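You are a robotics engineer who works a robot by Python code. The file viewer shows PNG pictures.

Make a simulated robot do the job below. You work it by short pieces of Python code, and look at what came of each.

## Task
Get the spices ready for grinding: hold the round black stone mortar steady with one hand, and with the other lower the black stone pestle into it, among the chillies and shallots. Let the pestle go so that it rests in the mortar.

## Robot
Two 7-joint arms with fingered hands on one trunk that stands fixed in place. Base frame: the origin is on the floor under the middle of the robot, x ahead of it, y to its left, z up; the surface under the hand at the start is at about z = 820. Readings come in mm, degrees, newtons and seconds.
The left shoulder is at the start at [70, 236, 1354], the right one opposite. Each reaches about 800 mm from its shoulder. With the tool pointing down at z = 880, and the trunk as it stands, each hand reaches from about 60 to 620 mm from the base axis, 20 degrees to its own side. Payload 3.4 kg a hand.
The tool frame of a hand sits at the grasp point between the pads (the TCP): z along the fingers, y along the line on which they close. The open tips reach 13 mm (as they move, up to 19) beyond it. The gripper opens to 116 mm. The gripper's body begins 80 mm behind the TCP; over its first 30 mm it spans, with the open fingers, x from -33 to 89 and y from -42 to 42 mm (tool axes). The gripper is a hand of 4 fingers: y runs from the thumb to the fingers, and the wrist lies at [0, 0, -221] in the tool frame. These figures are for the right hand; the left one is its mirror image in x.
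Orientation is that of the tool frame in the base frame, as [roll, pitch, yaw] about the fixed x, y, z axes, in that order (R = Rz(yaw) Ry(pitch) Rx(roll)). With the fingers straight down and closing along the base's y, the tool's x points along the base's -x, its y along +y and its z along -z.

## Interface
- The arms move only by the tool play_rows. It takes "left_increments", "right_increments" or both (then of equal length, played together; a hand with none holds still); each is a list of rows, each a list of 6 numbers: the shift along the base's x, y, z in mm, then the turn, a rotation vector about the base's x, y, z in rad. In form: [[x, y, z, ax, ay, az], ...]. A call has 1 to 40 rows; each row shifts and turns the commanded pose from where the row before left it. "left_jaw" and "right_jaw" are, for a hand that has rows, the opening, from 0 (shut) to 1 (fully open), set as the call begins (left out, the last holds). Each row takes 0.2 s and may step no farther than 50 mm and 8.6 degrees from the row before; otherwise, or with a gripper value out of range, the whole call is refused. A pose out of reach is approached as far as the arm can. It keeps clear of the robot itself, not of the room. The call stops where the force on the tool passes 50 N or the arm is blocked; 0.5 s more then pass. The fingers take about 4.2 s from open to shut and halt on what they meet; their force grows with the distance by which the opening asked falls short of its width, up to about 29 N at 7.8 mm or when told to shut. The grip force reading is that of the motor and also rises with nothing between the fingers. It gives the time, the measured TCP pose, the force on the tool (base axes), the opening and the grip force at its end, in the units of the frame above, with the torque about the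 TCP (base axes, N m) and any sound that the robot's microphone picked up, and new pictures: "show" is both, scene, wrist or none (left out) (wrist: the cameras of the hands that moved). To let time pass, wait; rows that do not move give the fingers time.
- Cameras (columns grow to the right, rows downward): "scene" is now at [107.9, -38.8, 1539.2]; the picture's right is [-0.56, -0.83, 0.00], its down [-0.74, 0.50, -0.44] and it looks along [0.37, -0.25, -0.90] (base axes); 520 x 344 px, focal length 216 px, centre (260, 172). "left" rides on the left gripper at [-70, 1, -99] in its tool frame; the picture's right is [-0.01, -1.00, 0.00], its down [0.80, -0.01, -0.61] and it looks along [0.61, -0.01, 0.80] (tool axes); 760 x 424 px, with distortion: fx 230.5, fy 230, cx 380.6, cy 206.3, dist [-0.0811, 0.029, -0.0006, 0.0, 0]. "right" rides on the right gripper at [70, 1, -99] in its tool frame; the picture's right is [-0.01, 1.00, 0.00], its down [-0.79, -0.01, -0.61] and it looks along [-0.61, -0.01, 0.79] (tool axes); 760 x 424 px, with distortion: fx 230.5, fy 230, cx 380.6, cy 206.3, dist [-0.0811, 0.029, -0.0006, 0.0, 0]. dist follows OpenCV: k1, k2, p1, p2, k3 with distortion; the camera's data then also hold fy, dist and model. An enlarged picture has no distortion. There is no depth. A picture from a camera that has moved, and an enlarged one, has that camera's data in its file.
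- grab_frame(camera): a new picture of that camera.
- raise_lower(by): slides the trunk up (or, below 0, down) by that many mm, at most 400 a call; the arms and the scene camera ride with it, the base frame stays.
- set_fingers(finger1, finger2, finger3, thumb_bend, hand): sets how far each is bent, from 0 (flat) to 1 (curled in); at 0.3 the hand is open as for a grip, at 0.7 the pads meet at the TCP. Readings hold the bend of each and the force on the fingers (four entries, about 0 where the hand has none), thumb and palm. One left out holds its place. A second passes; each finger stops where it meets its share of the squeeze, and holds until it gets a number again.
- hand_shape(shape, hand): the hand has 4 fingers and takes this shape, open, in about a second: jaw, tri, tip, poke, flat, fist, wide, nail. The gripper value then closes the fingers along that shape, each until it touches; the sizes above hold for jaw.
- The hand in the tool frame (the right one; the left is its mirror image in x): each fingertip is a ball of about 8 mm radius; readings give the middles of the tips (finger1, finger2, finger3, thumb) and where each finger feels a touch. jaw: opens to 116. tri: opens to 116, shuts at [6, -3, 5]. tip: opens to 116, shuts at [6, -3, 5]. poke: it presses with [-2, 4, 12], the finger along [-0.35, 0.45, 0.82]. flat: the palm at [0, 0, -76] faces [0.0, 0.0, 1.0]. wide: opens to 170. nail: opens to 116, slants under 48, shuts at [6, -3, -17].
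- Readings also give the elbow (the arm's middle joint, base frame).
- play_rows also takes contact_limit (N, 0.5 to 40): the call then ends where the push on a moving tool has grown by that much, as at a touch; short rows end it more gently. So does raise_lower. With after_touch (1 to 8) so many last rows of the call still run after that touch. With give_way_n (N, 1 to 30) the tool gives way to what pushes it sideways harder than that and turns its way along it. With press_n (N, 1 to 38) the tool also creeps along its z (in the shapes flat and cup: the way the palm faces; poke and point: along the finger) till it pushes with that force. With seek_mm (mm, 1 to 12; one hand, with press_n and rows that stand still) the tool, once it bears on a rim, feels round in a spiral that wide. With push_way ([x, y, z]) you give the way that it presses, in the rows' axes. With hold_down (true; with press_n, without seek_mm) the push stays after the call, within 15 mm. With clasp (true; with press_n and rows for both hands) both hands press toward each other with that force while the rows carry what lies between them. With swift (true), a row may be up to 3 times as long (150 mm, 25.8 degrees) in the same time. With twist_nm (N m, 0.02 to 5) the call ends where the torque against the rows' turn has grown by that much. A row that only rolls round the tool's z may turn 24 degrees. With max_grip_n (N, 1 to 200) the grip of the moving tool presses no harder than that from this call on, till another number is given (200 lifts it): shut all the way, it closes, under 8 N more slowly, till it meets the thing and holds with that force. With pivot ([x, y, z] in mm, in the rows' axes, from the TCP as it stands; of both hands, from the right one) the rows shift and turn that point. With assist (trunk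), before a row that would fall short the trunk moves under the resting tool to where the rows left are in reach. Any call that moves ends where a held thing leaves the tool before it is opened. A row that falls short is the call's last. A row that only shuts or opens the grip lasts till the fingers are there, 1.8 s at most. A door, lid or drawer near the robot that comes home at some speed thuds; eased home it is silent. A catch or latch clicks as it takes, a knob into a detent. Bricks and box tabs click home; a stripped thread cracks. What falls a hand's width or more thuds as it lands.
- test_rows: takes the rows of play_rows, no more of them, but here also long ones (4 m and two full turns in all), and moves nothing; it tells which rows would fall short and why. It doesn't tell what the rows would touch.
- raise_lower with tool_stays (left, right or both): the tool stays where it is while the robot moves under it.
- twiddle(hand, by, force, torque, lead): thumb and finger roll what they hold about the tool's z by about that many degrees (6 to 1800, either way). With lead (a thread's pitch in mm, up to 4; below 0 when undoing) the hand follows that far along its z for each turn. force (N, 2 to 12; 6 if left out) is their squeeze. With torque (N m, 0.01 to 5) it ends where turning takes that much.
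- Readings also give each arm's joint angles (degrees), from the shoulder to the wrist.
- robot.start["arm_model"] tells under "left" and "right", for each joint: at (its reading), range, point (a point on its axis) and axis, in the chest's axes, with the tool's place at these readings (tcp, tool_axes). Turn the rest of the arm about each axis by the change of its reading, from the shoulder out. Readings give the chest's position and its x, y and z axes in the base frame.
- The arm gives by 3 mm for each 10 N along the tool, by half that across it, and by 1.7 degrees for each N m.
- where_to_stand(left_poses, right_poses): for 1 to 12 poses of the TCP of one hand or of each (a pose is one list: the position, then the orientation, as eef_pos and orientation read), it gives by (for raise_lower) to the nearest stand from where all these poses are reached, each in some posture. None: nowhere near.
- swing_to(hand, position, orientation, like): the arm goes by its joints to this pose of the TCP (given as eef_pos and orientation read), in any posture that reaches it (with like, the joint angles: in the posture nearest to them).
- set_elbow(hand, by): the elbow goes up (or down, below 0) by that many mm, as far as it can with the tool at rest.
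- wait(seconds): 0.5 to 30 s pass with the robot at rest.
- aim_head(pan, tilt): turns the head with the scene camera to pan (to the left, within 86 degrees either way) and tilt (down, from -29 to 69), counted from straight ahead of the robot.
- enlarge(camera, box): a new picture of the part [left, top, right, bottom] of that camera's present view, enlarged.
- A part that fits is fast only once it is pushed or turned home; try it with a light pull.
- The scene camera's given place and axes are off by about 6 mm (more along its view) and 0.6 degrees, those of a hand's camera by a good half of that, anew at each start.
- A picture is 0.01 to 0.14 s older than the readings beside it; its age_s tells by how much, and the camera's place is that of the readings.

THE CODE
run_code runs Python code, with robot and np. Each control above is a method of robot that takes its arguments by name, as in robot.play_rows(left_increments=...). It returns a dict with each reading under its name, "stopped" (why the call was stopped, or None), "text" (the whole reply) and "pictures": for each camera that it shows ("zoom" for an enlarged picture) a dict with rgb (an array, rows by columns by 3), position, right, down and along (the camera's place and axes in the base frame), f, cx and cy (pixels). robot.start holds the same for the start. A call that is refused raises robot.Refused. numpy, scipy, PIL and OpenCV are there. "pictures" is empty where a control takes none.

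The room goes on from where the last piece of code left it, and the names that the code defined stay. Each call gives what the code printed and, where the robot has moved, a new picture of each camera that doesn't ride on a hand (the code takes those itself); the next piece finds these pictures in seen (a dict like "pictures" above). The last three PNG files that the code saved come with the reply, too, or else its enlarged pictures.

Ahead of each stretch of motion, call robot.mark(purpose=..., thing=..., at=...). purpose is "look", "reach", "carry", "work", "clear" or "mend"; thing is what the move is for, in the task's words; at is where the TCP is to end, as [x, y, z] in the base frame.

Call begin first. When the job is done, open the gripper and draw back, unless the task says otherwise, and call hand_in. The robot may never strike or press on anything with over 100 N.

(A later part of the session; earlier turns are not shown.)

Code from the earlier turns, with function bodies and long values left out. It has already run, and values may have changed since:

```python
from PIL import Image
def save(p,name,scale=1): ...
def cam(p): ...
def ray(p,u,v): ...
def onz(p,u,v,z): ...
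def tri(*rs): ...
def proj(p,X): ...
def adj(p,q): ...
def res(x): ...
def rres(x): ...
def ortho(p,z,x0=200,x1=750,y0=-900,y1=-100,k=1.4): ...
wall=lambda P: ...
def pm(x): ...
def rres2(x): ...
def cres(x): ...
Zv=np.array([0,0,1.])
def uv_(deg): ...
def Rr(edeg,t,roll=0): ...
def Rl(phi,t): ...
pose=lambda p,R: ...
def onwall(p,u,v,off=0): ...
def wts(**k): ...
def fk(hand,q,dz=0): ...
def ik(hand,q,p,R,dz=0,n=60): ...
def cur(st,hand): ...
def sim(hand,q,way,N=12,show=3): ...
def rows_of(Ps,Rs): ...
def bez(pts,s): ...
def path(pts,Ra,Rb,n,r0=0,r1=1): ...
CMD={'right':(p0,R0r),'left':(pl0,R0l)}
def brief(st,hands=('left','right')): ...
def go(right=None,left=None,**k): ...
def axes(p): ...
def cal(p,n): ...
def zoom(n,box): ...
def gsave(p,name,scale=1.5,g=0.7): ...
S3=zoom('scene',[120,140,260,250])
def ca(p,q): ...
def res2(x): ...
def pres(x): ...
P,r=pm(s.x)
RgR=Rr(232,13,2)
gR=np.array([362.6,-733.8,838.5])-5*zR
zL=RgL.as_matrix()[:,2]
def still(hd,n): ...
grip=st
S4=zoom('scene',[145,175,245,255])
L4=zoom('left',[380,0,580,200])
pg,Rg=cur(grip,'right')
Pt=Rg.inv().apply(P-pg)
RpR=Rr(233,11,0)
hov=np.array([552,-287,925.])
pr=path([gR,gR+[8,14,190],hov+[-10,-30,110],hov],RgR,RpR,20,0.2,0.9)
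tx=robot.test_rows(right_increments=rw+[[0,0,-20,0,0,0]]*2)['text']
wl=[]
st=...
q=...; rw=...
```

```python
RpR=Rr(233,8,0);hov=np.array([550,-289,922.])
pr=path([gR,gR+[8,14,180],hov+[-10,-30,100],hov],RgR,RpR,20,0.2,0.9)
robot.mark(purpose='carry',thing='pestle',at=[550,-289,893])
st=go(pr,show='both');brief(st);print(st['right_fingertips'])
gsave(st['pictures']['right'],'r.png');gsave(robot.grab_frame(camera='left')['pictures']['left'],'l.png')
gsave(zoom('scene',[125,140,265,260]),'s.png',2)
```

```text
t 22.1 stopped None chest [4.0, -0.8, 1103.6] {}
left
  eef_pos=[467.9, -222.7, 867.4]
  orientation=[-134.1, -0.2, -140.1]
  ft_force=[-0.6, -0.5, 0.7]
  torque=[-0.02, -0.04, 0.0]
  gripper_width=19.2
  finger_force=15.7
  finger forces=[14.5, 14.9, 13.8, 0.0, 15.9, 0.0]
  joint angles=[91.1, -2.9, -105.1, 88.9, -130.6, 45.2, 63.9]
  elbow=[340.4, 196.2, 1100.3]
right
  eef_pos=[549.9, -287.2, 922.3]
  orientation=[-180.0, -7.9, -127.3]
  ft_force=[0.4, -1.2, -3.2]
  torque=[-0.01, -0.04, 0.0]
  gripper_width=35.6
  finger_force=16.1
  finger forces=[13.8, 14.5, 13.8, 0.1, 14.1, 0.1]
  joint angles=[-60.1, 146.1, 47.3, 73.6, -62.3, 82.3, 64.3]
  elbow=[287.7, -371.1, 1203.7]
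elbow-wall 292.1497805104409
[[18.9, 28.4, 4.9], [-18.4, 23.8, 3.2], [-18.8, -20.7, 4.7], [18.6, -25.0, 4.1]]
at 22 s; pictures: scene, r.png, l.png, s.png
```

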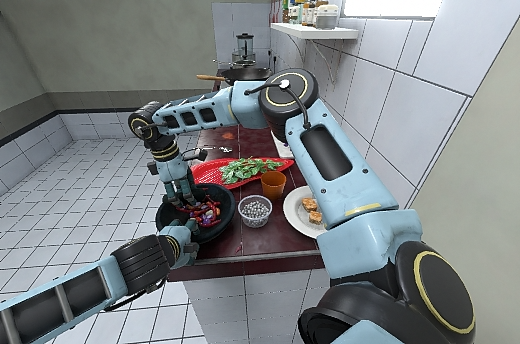

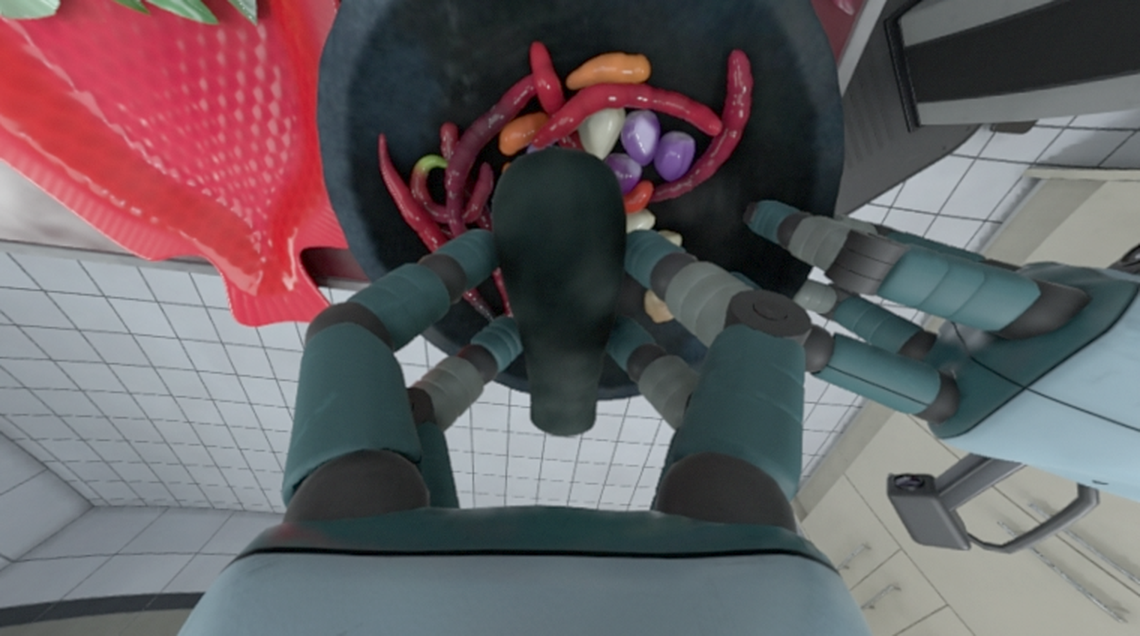

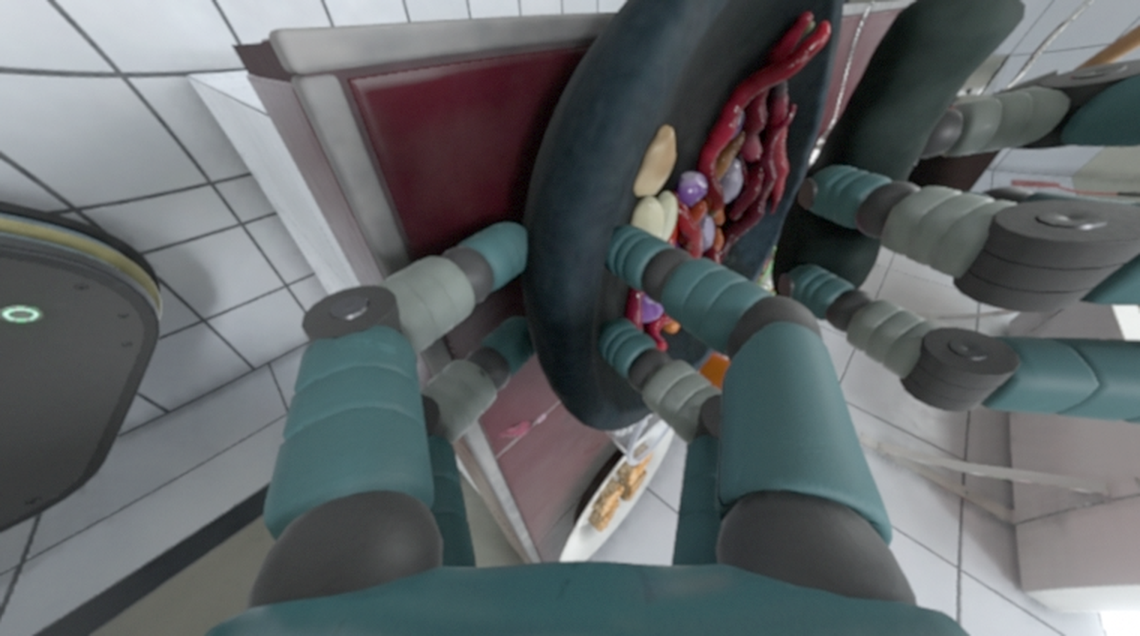

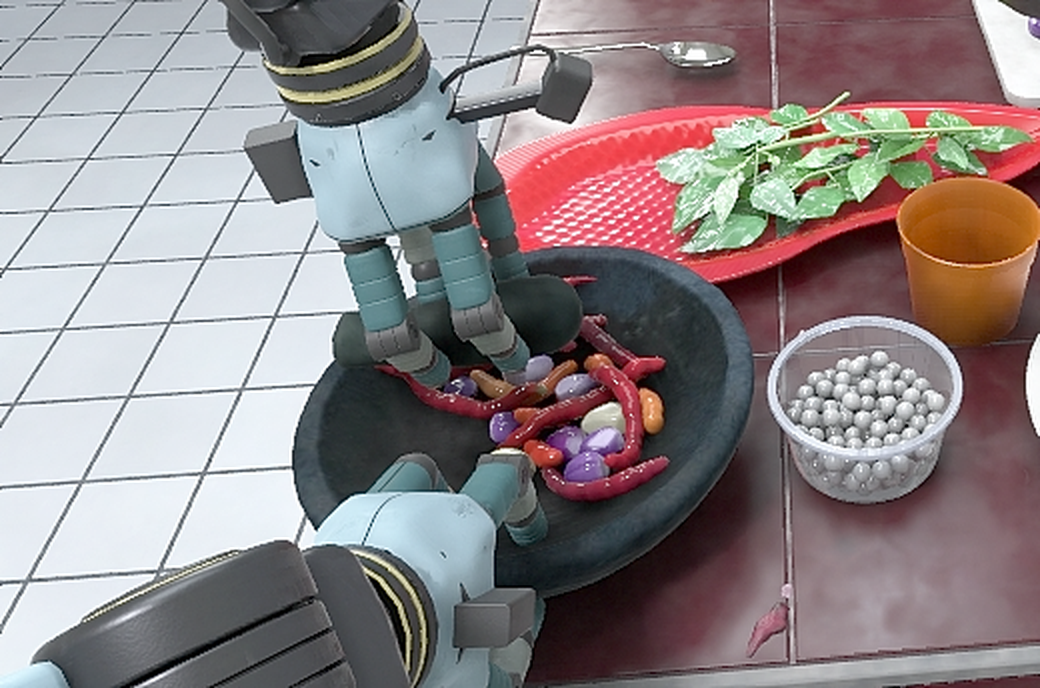

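```python
dzs=np.r_[0,np.cumsum([4,5,5,4,3]+[2]*12)]
robot.mark(purpose='carry',thing='pestle',at=[550,-289,893])
st=go(([hov-Zv*d for d in dzs],[RpR]*len(dzs)),contact_limit=3.5,show='both');brief(st);print(st['right_fingertips'],st.get('right_touch'))
gsave(st['pictures']['right'],'r.png');gsave(robot.grab_frame(camera='left')['pictures']['left'],'l.png')
gsave(zoom('scene',[145,165,245,255]),'s.png',2)
```

```text
t 25.6 stopped stopped in row 15 (right hand): the force on the tool changed by as much as was asked; the commanded pose now lies on the row's line, as far along as the tool got chest [3.8, -0.7, 1103.5] {}
left
  eef_pos=[467.9, -222.6, 867.4]
  orientation=[-134.1, -0.3, -140.0]
  ft_force=[-0.2, 0.4, 1.1]
  torque=[-0.05, -0.02, 0.0]
  gripper_width=19.1
  finger_force=15.9
  finger forces=[14.3, 14.7, 14.0, 0.0, 15.2, 0.0]
  joint angles=[91.1, -2.9, -105.1, 88.9, -130.7, 45.2, 63.9]
  elbow=[340.4, 196.2, 1100.3]
right
  eef_pos=[550.4, -288.8, 885.6]
  orientation=[-180.0, -7.9, -127.3]
  ft_force=[-1.7, 0.2, -2.1]
  torque=[0.0, 0.01, 0.06]
  gripper_width=35.6
  finger_force=16.3
  finger forces=[13.8, 14.8, 13.6, 0.0, 14.1, 0.0]
  joint angles=[-63.3, 146.6, 45.5, 73.8, -62.9, 77.8, 64.6]
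  elbow=[292.3, -372.8, 1193.5]
elbow-wall 294.17732126444326
[[19.4, 28.8, 5.3], [-18.4, 23.8, 3.2], [-18.8, -20.7, 4.7], [18.6, -25.0, 4.1]] [[18.6, 23.1, 4.4], [-17.9, 18.6, 3.5], [-18.5, -16.2, 3.5], [18.3, -20.7, 4.1]]
at 26 s; pictures: scene, r.png, l.png, s.png
```

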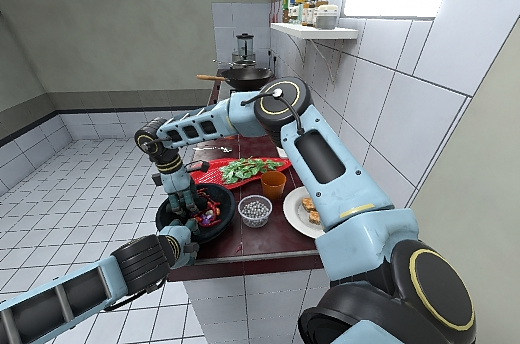

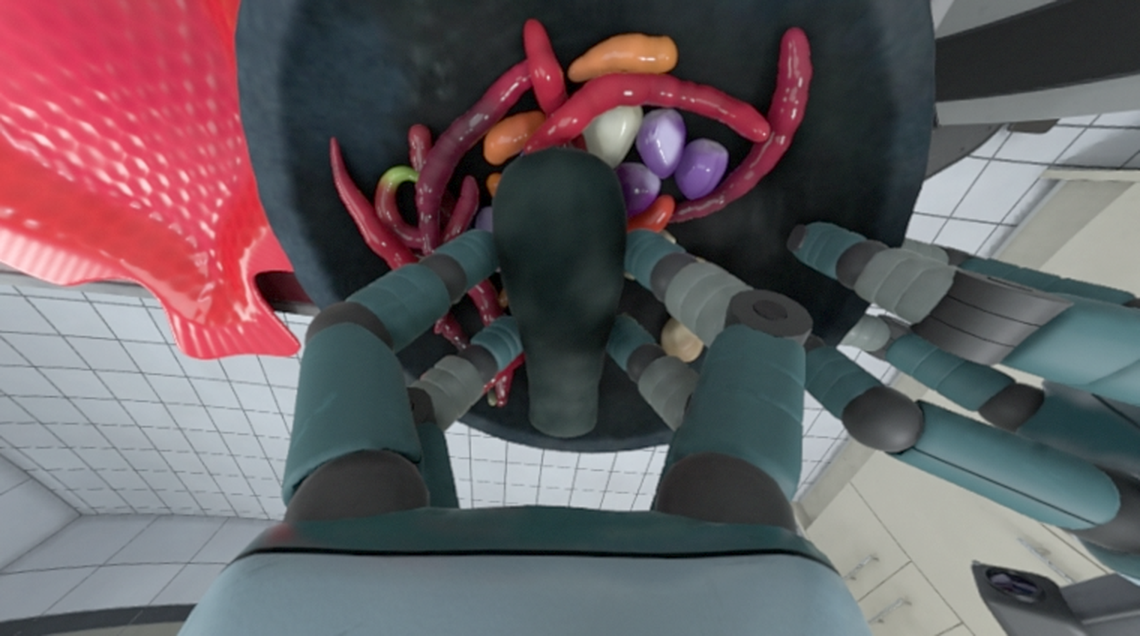

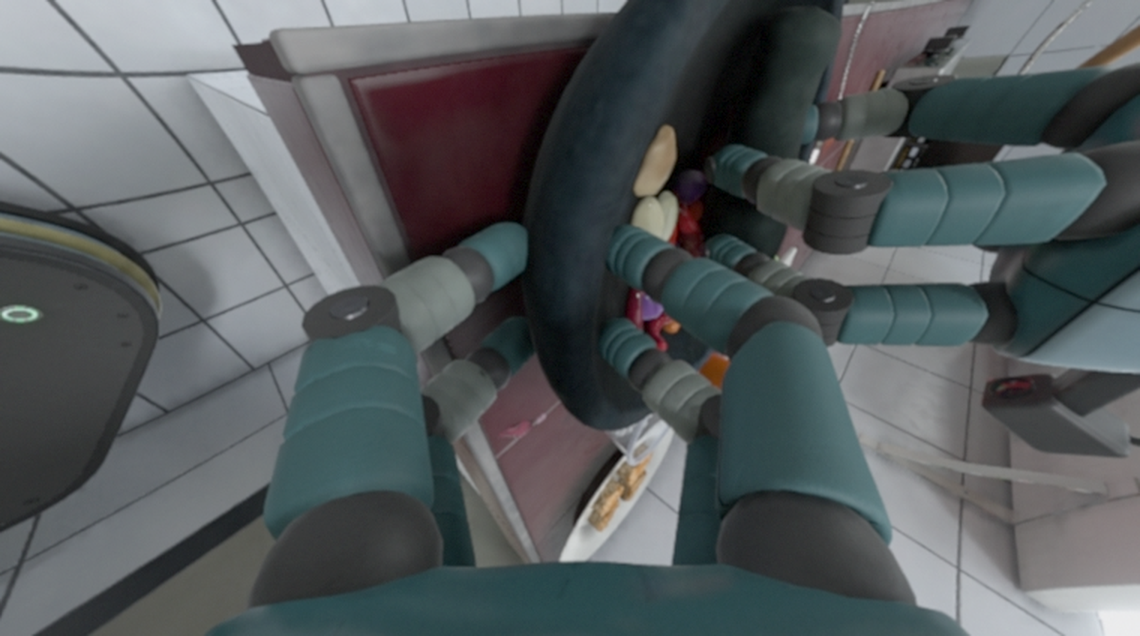

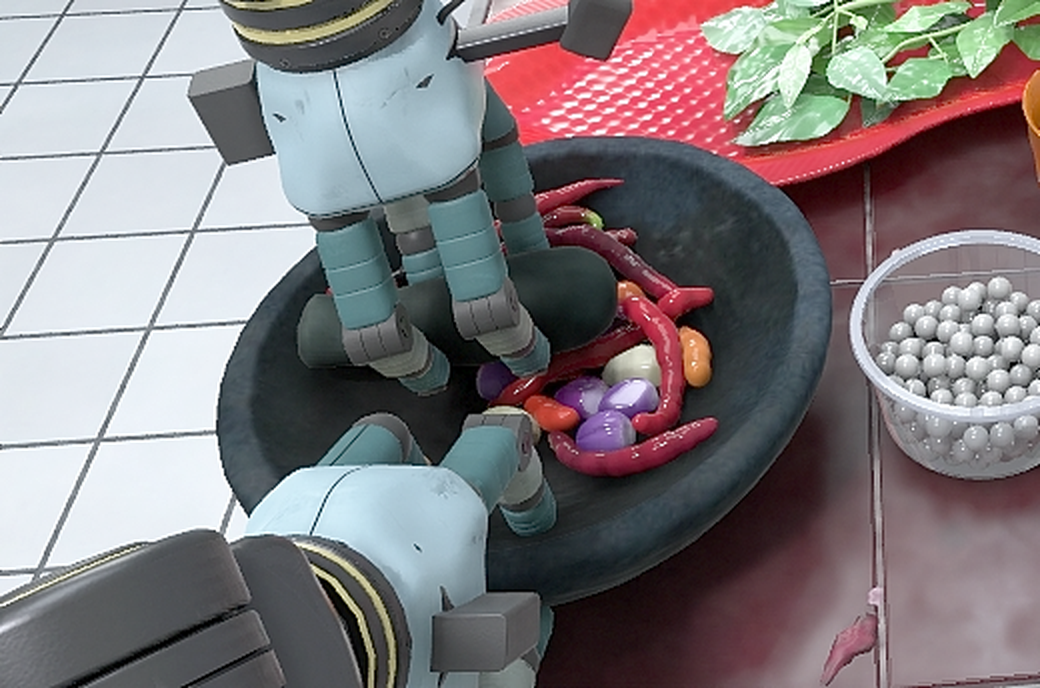

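```python
p_,R_=CMD['right']
robot.mark(purpose='clear',thing='pestle',at=[float(v) for v in p_-Zv])
st=go(([p_]+[p_-Zv*1.0]*5,[R_]*6),right_jaw=0.5,show='both');brief(st);print(st['right_fingertips'],st.get('right_touch'))
gsave(st['pictures']['right'],'r.png');gsave(robot.grab_frame(camera='left')['pictures']['left'],'l.png')
gsave(zoom('scene',[145,165,245,255]),'s.png',2)
```

```text
t 26.8 stopped None chest [2.1, -1.6, 1103.2] {}
left
  eef_pos=[467.9, -222.6, 867.4]
  orientation=[-133.9, -0.2, -139.9]
  ft_force=[-0.5, 0.2, -0.1]
  torque=[-0.02, -0.03, 0.04]
  gripper_width=19.1
  finger_force=16.2
  finger forces=[14.0, 14.6, 13.9, 0.0, 15.0, 0.0]
  joint angles=[91.1, -2.9, -105.1, 88.8, -130.6, 45.2, 63.9]
  elbow=[342.7, 195.5, 1103.0]
right
  eef_pos=[550.9, -287.8, 885.5]
  orientation=[-180.0, -7.9, -127.3]
  ft_force=[-1.5, -0.1, 1.0]
  torque=[0.02, -0.03, 0.01]
  gripper_width=58.1
  finger_force=0.1
  finger forces=[0.0, 0.1, 2.1, 0.0, 0.0, 0.0]
  joint angles=[-63.4, 146.6, 45.5, 73.9, -62.9, 77.6, 64.7]
  elbow=[293.2, -368.3, 1192.1]
elbow-wall 298.0088133671524
[[18.8, 37.8, 4.8], [-18.9, 36.5, 4.5], [-18.7, -36.0, 3.6], [19.3, -36.8, 4.5]] [None, None, [-23.0, -41.0, 11.4], None]
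at 27 s; pictures: scene, r.png, l.png, s.png
```

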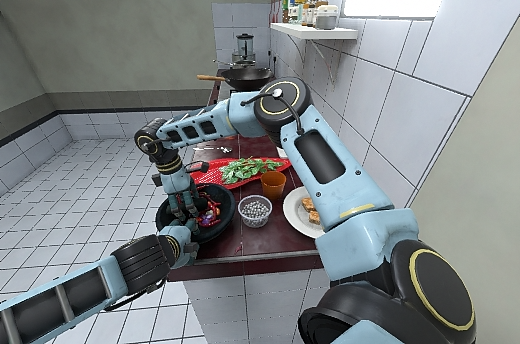

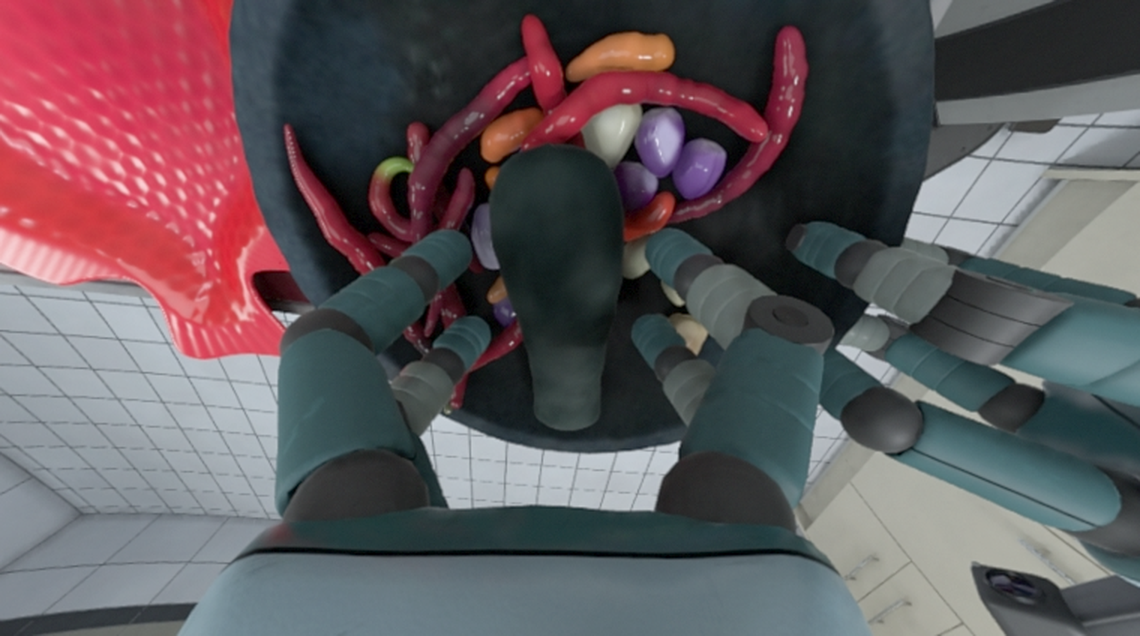

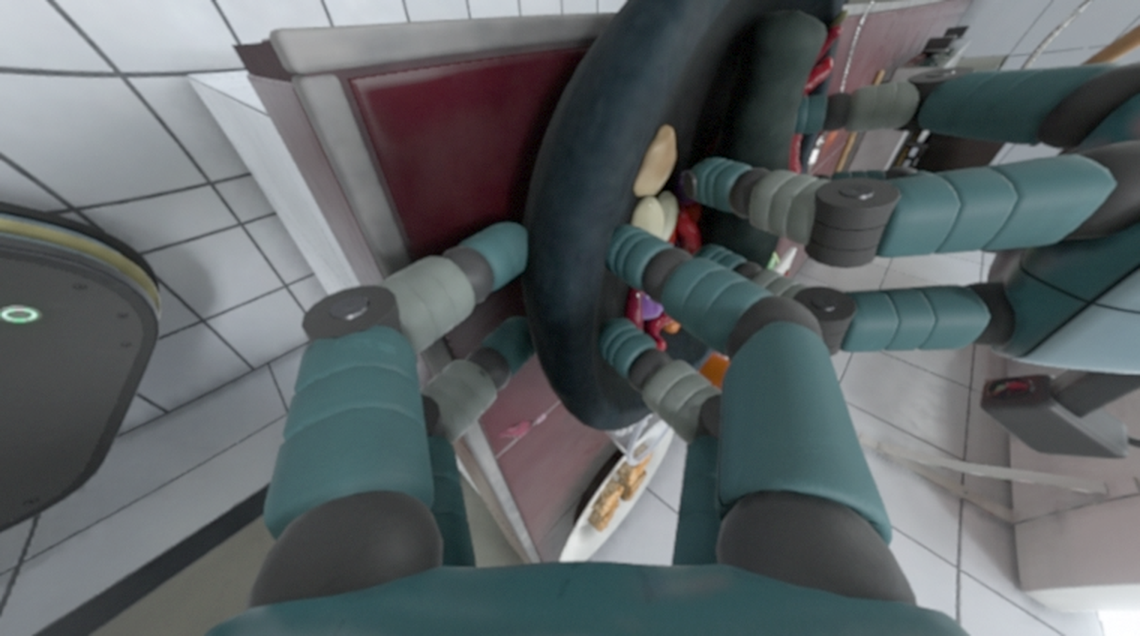

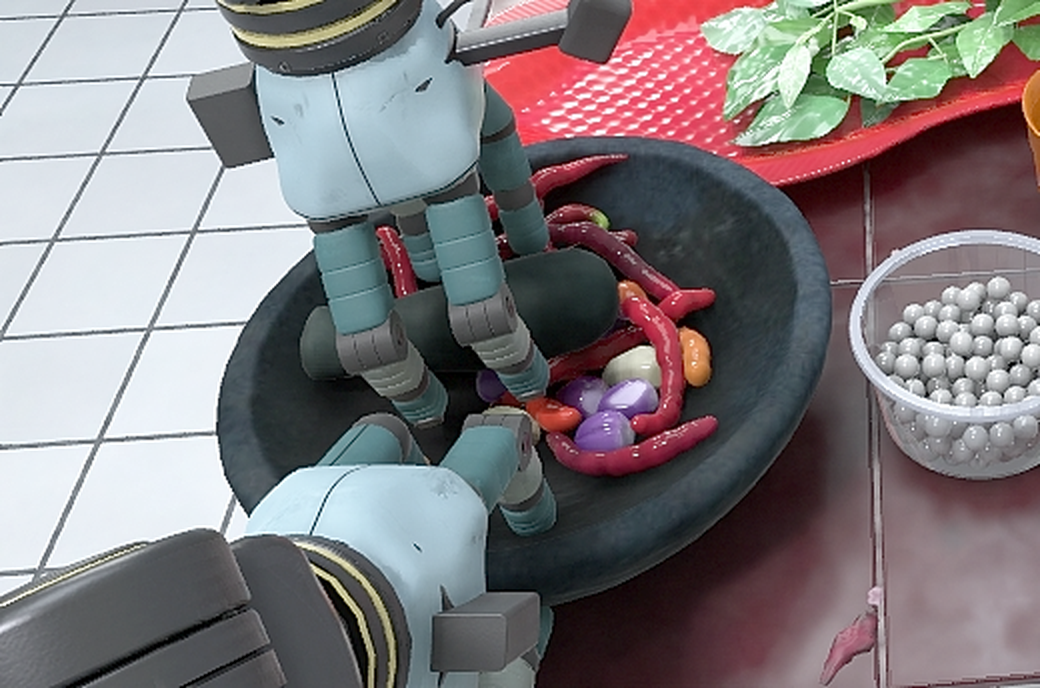

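```python
p_,R_=CMD['right'];up=np.array([535,-310,1000.])
robot.mark(purpose='clear',thing='pestle',at=[float(v) for v in up])
st=go(path([p_,p_+[-3,3,45],p_+[-2,2,85],up],R_,R_,10),show='both');brief(st)
gsave(st['pictures']['right'],'r.png');gsave(robot.grab_frame(camera='left')['pictures']['left'],'l.png')
gsave(zoom('scene',[145,175,245,255]),'s.png',2)
```

```text
t 29.3 stopped None chest [3.3, -1.7, 1103.2] {}
left
  eef_pos=[467.8, -222.7, 867.5]
  orientation=[-134.1, -0.2, -140.1]
  ft_force=[-1.1, -0.3, 0.6]
  torque=[0.02, -0.06, 0.03]
  gripper_width=19.1
  finger_force=16.2
  finger forces=[14.8, 14.3, 14.7, 0.0, 15.5, 0.1]
  joint angles=[91.0, -2.9, -105.1, 88.8, -130.8, 45.2, 64.0]
  elbow=[342.2, 195.8, 1098.1]
right
  eef_pos=[534.9, -309.8, 1000.0]
  orientation=[-180.0, -7.9, -127.3]
  ft_force=[-0.9, 0.1, 0.3]
  torque=[0.0, -0.01, -0.02]
  gripper_width=58.4
  finger_force=0.0
  finger forces=[0.1, 0.1, 0.1, 0.0, 0.0, 0.1]
  joint angles=[-50.9, 143.1, 47.4, 73.8, -60.2, 91.1, 61.1]
  elbow=[263.6, -382.5, 1236.2]
elbow-wall 267.09427425989867
at 29 s; pictures: scene, r.png, l.png, s.png
```

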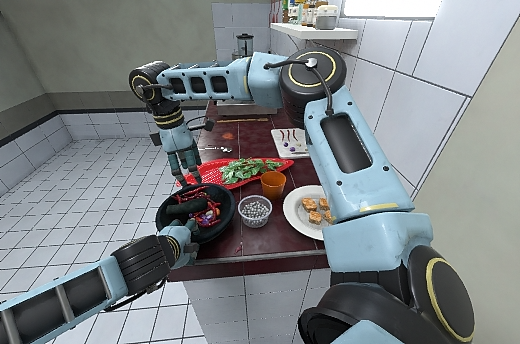

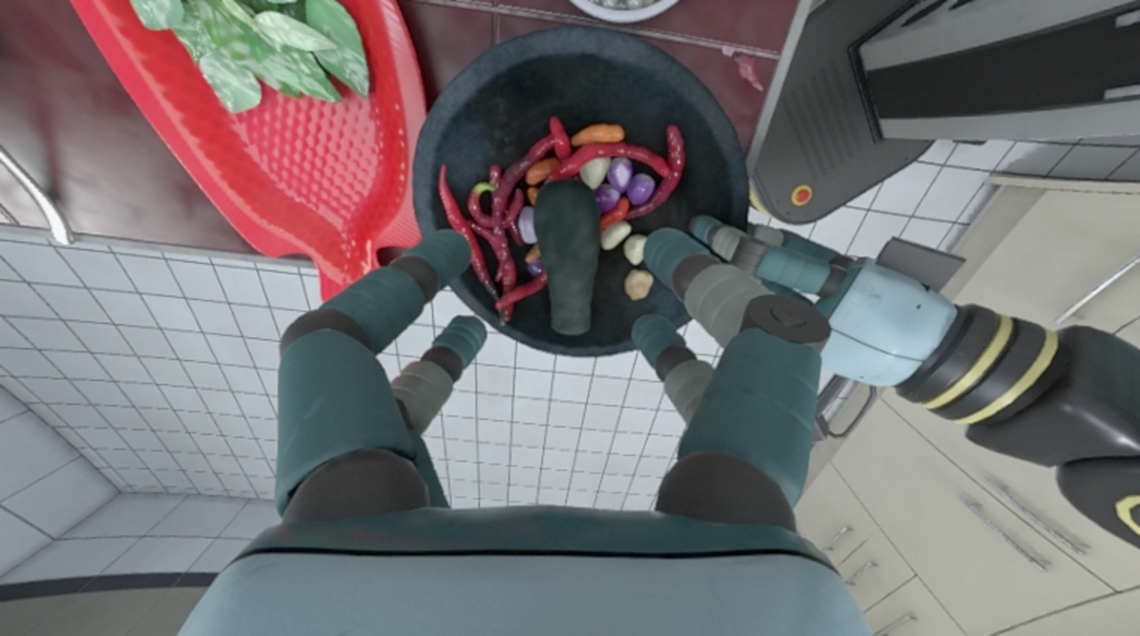

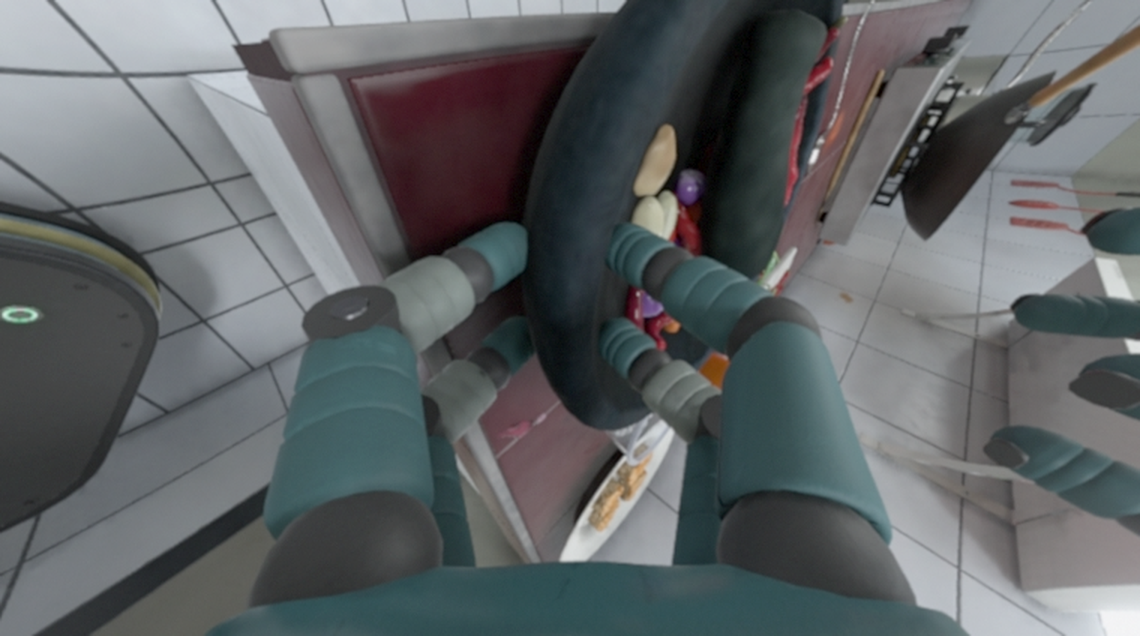

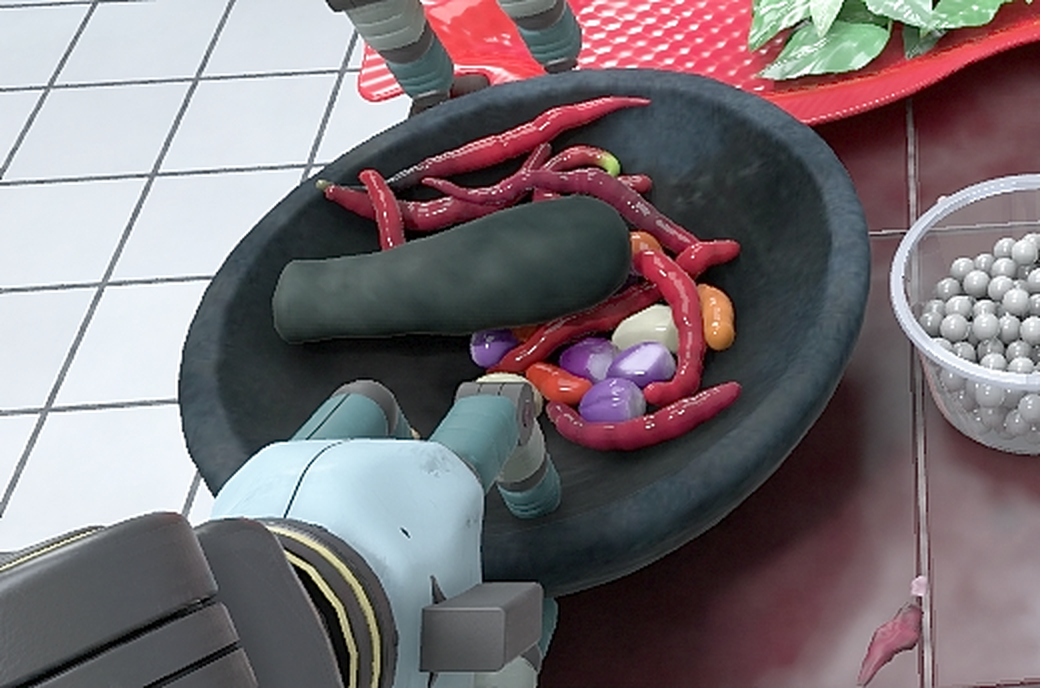

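```python
pl_,Rl_=CMD['left'];endL=pl_-zL*150
Pl,Rls=path([pl_,endL],Rl_,Rl_,9);pl=([pl_]*5+Pl,[Rl_]*5+Rls)
p_,R_=CMD['right'];pr=path([p_,np.array([470,-385,1040.])],R_,R_,14)
tx=robot.test_rows(right_increments=rows_of(*pr),left_increments=rows_of(*pl))['text'];print(tx)
if tx.startswith('every'):
    robot.mark(purpose='clear',thing='mortar',at=[float(v) for v in endL])
    st=go(pr,pl,left_jaw=0.52,right_jaw=1,show='both');brief(st)
    gsave(st['pictures']['left'],'l.png')
    gsave(zoom('scene',[145,175,245,255]),'s.png',2);gsave(zoom('scene',[140,120,360,280]),'s2.png',2)
```

```text
every row is in reach
left fingertips at the last pose, as now bent (base frame): [[406.0, -120.0, 954.0], [377.0, -145.0, 955.0], [393.0, -164.0, 981.0], [423.0, -140.0, 980.0]]
right fingertips at the last pose, as now bent (base frame): [[430.0, -378.0, 1038.0], [452.0, -348.0, 1033.0], [512.0, -393.0, 1033.0], [489.0, -422.0, 1039.0]]
t 32.6 stopped None chest [3.1, -1.6, 1103.3] {}
left
  eef_pos=[398.5, -140.9, 972.1]
  orientation=[-134.1, -0.3, -140.1]
  ft_force=[-0.2, 0.7, -0.1]
  torque=[0.02, 0.0, 0.01]
  gripper_width=61.0
  finger_force=0.1
  finger forces=[0.1, 0.0, 0.0, 0.1, 0.1, 0.1]
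  joint angles=[104.0, 15.8, -96.0, 120.2, -122.1, 57.6, 68.9]
  elbow=[332.7, 282.9, 1167.3]
right
  eef_pos=[471.4, -385.6, 1039.3]
  orientation=[-180.0, -7.9, -127.3]
  ft_force=[-0.2, 0.8, 0.1]
  torque=[0.01, -0.03, -0.03]
  gripper_width=116.1
  finger_force=0.0
  finger forces=[0.1, 0.1, 0.1, 0.0, 0.1, 0.0]
  joint angles=[-36.8, 126.7, 43.6, 86.2, -65.9, 98.8, 57.8]
  elbow=[193.5, -443.7, 1236.3]
elbow-wall 174.2849464706894
at 33 s; pictures: scene, l.png, s.png, s2.png
```

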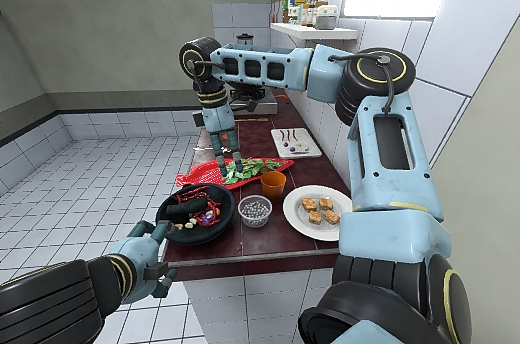

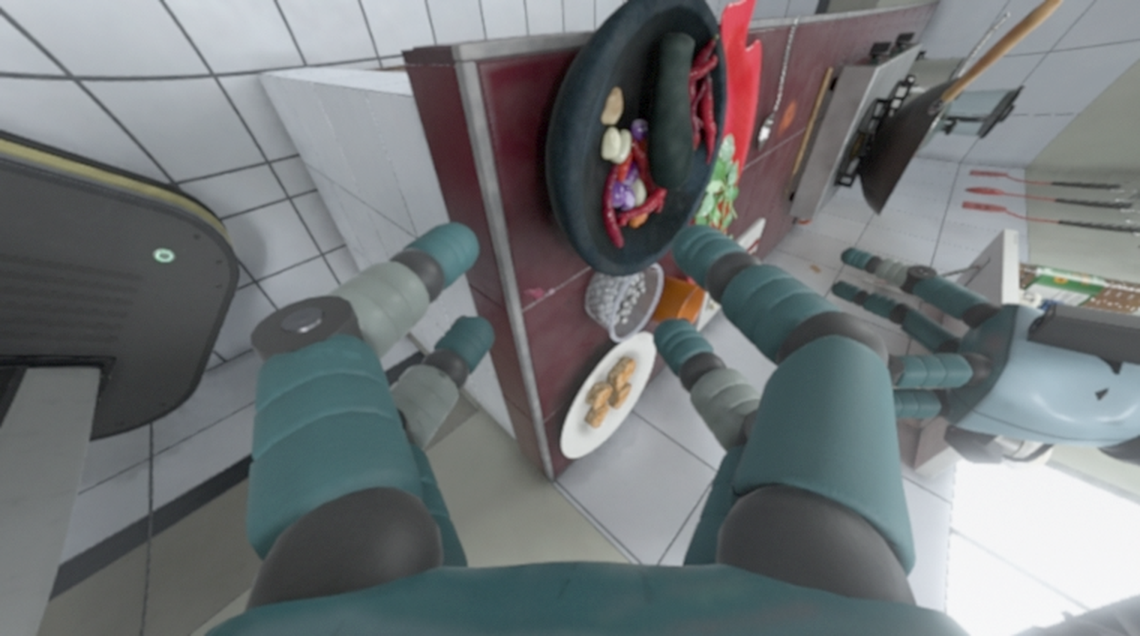

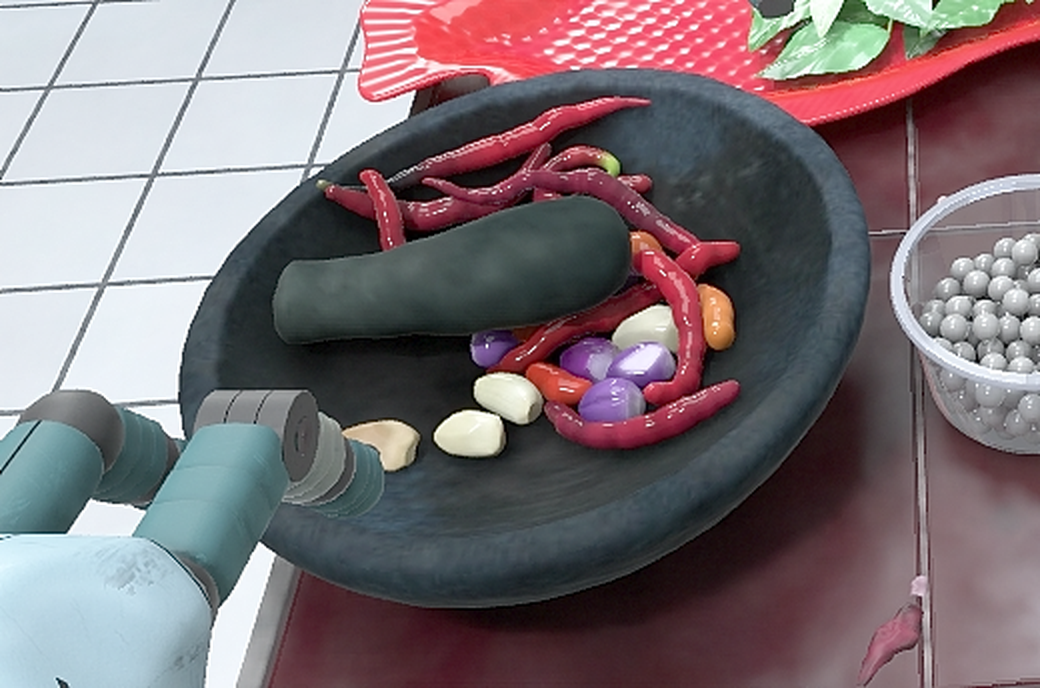

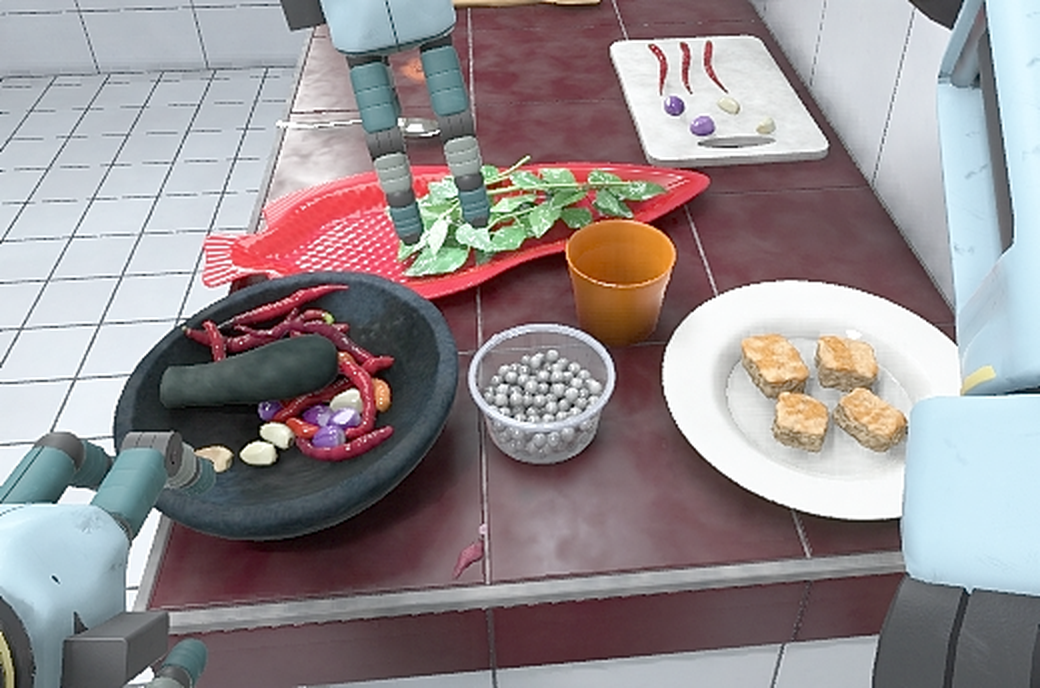

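Request:
hand_in()

```text
Handed in.
```

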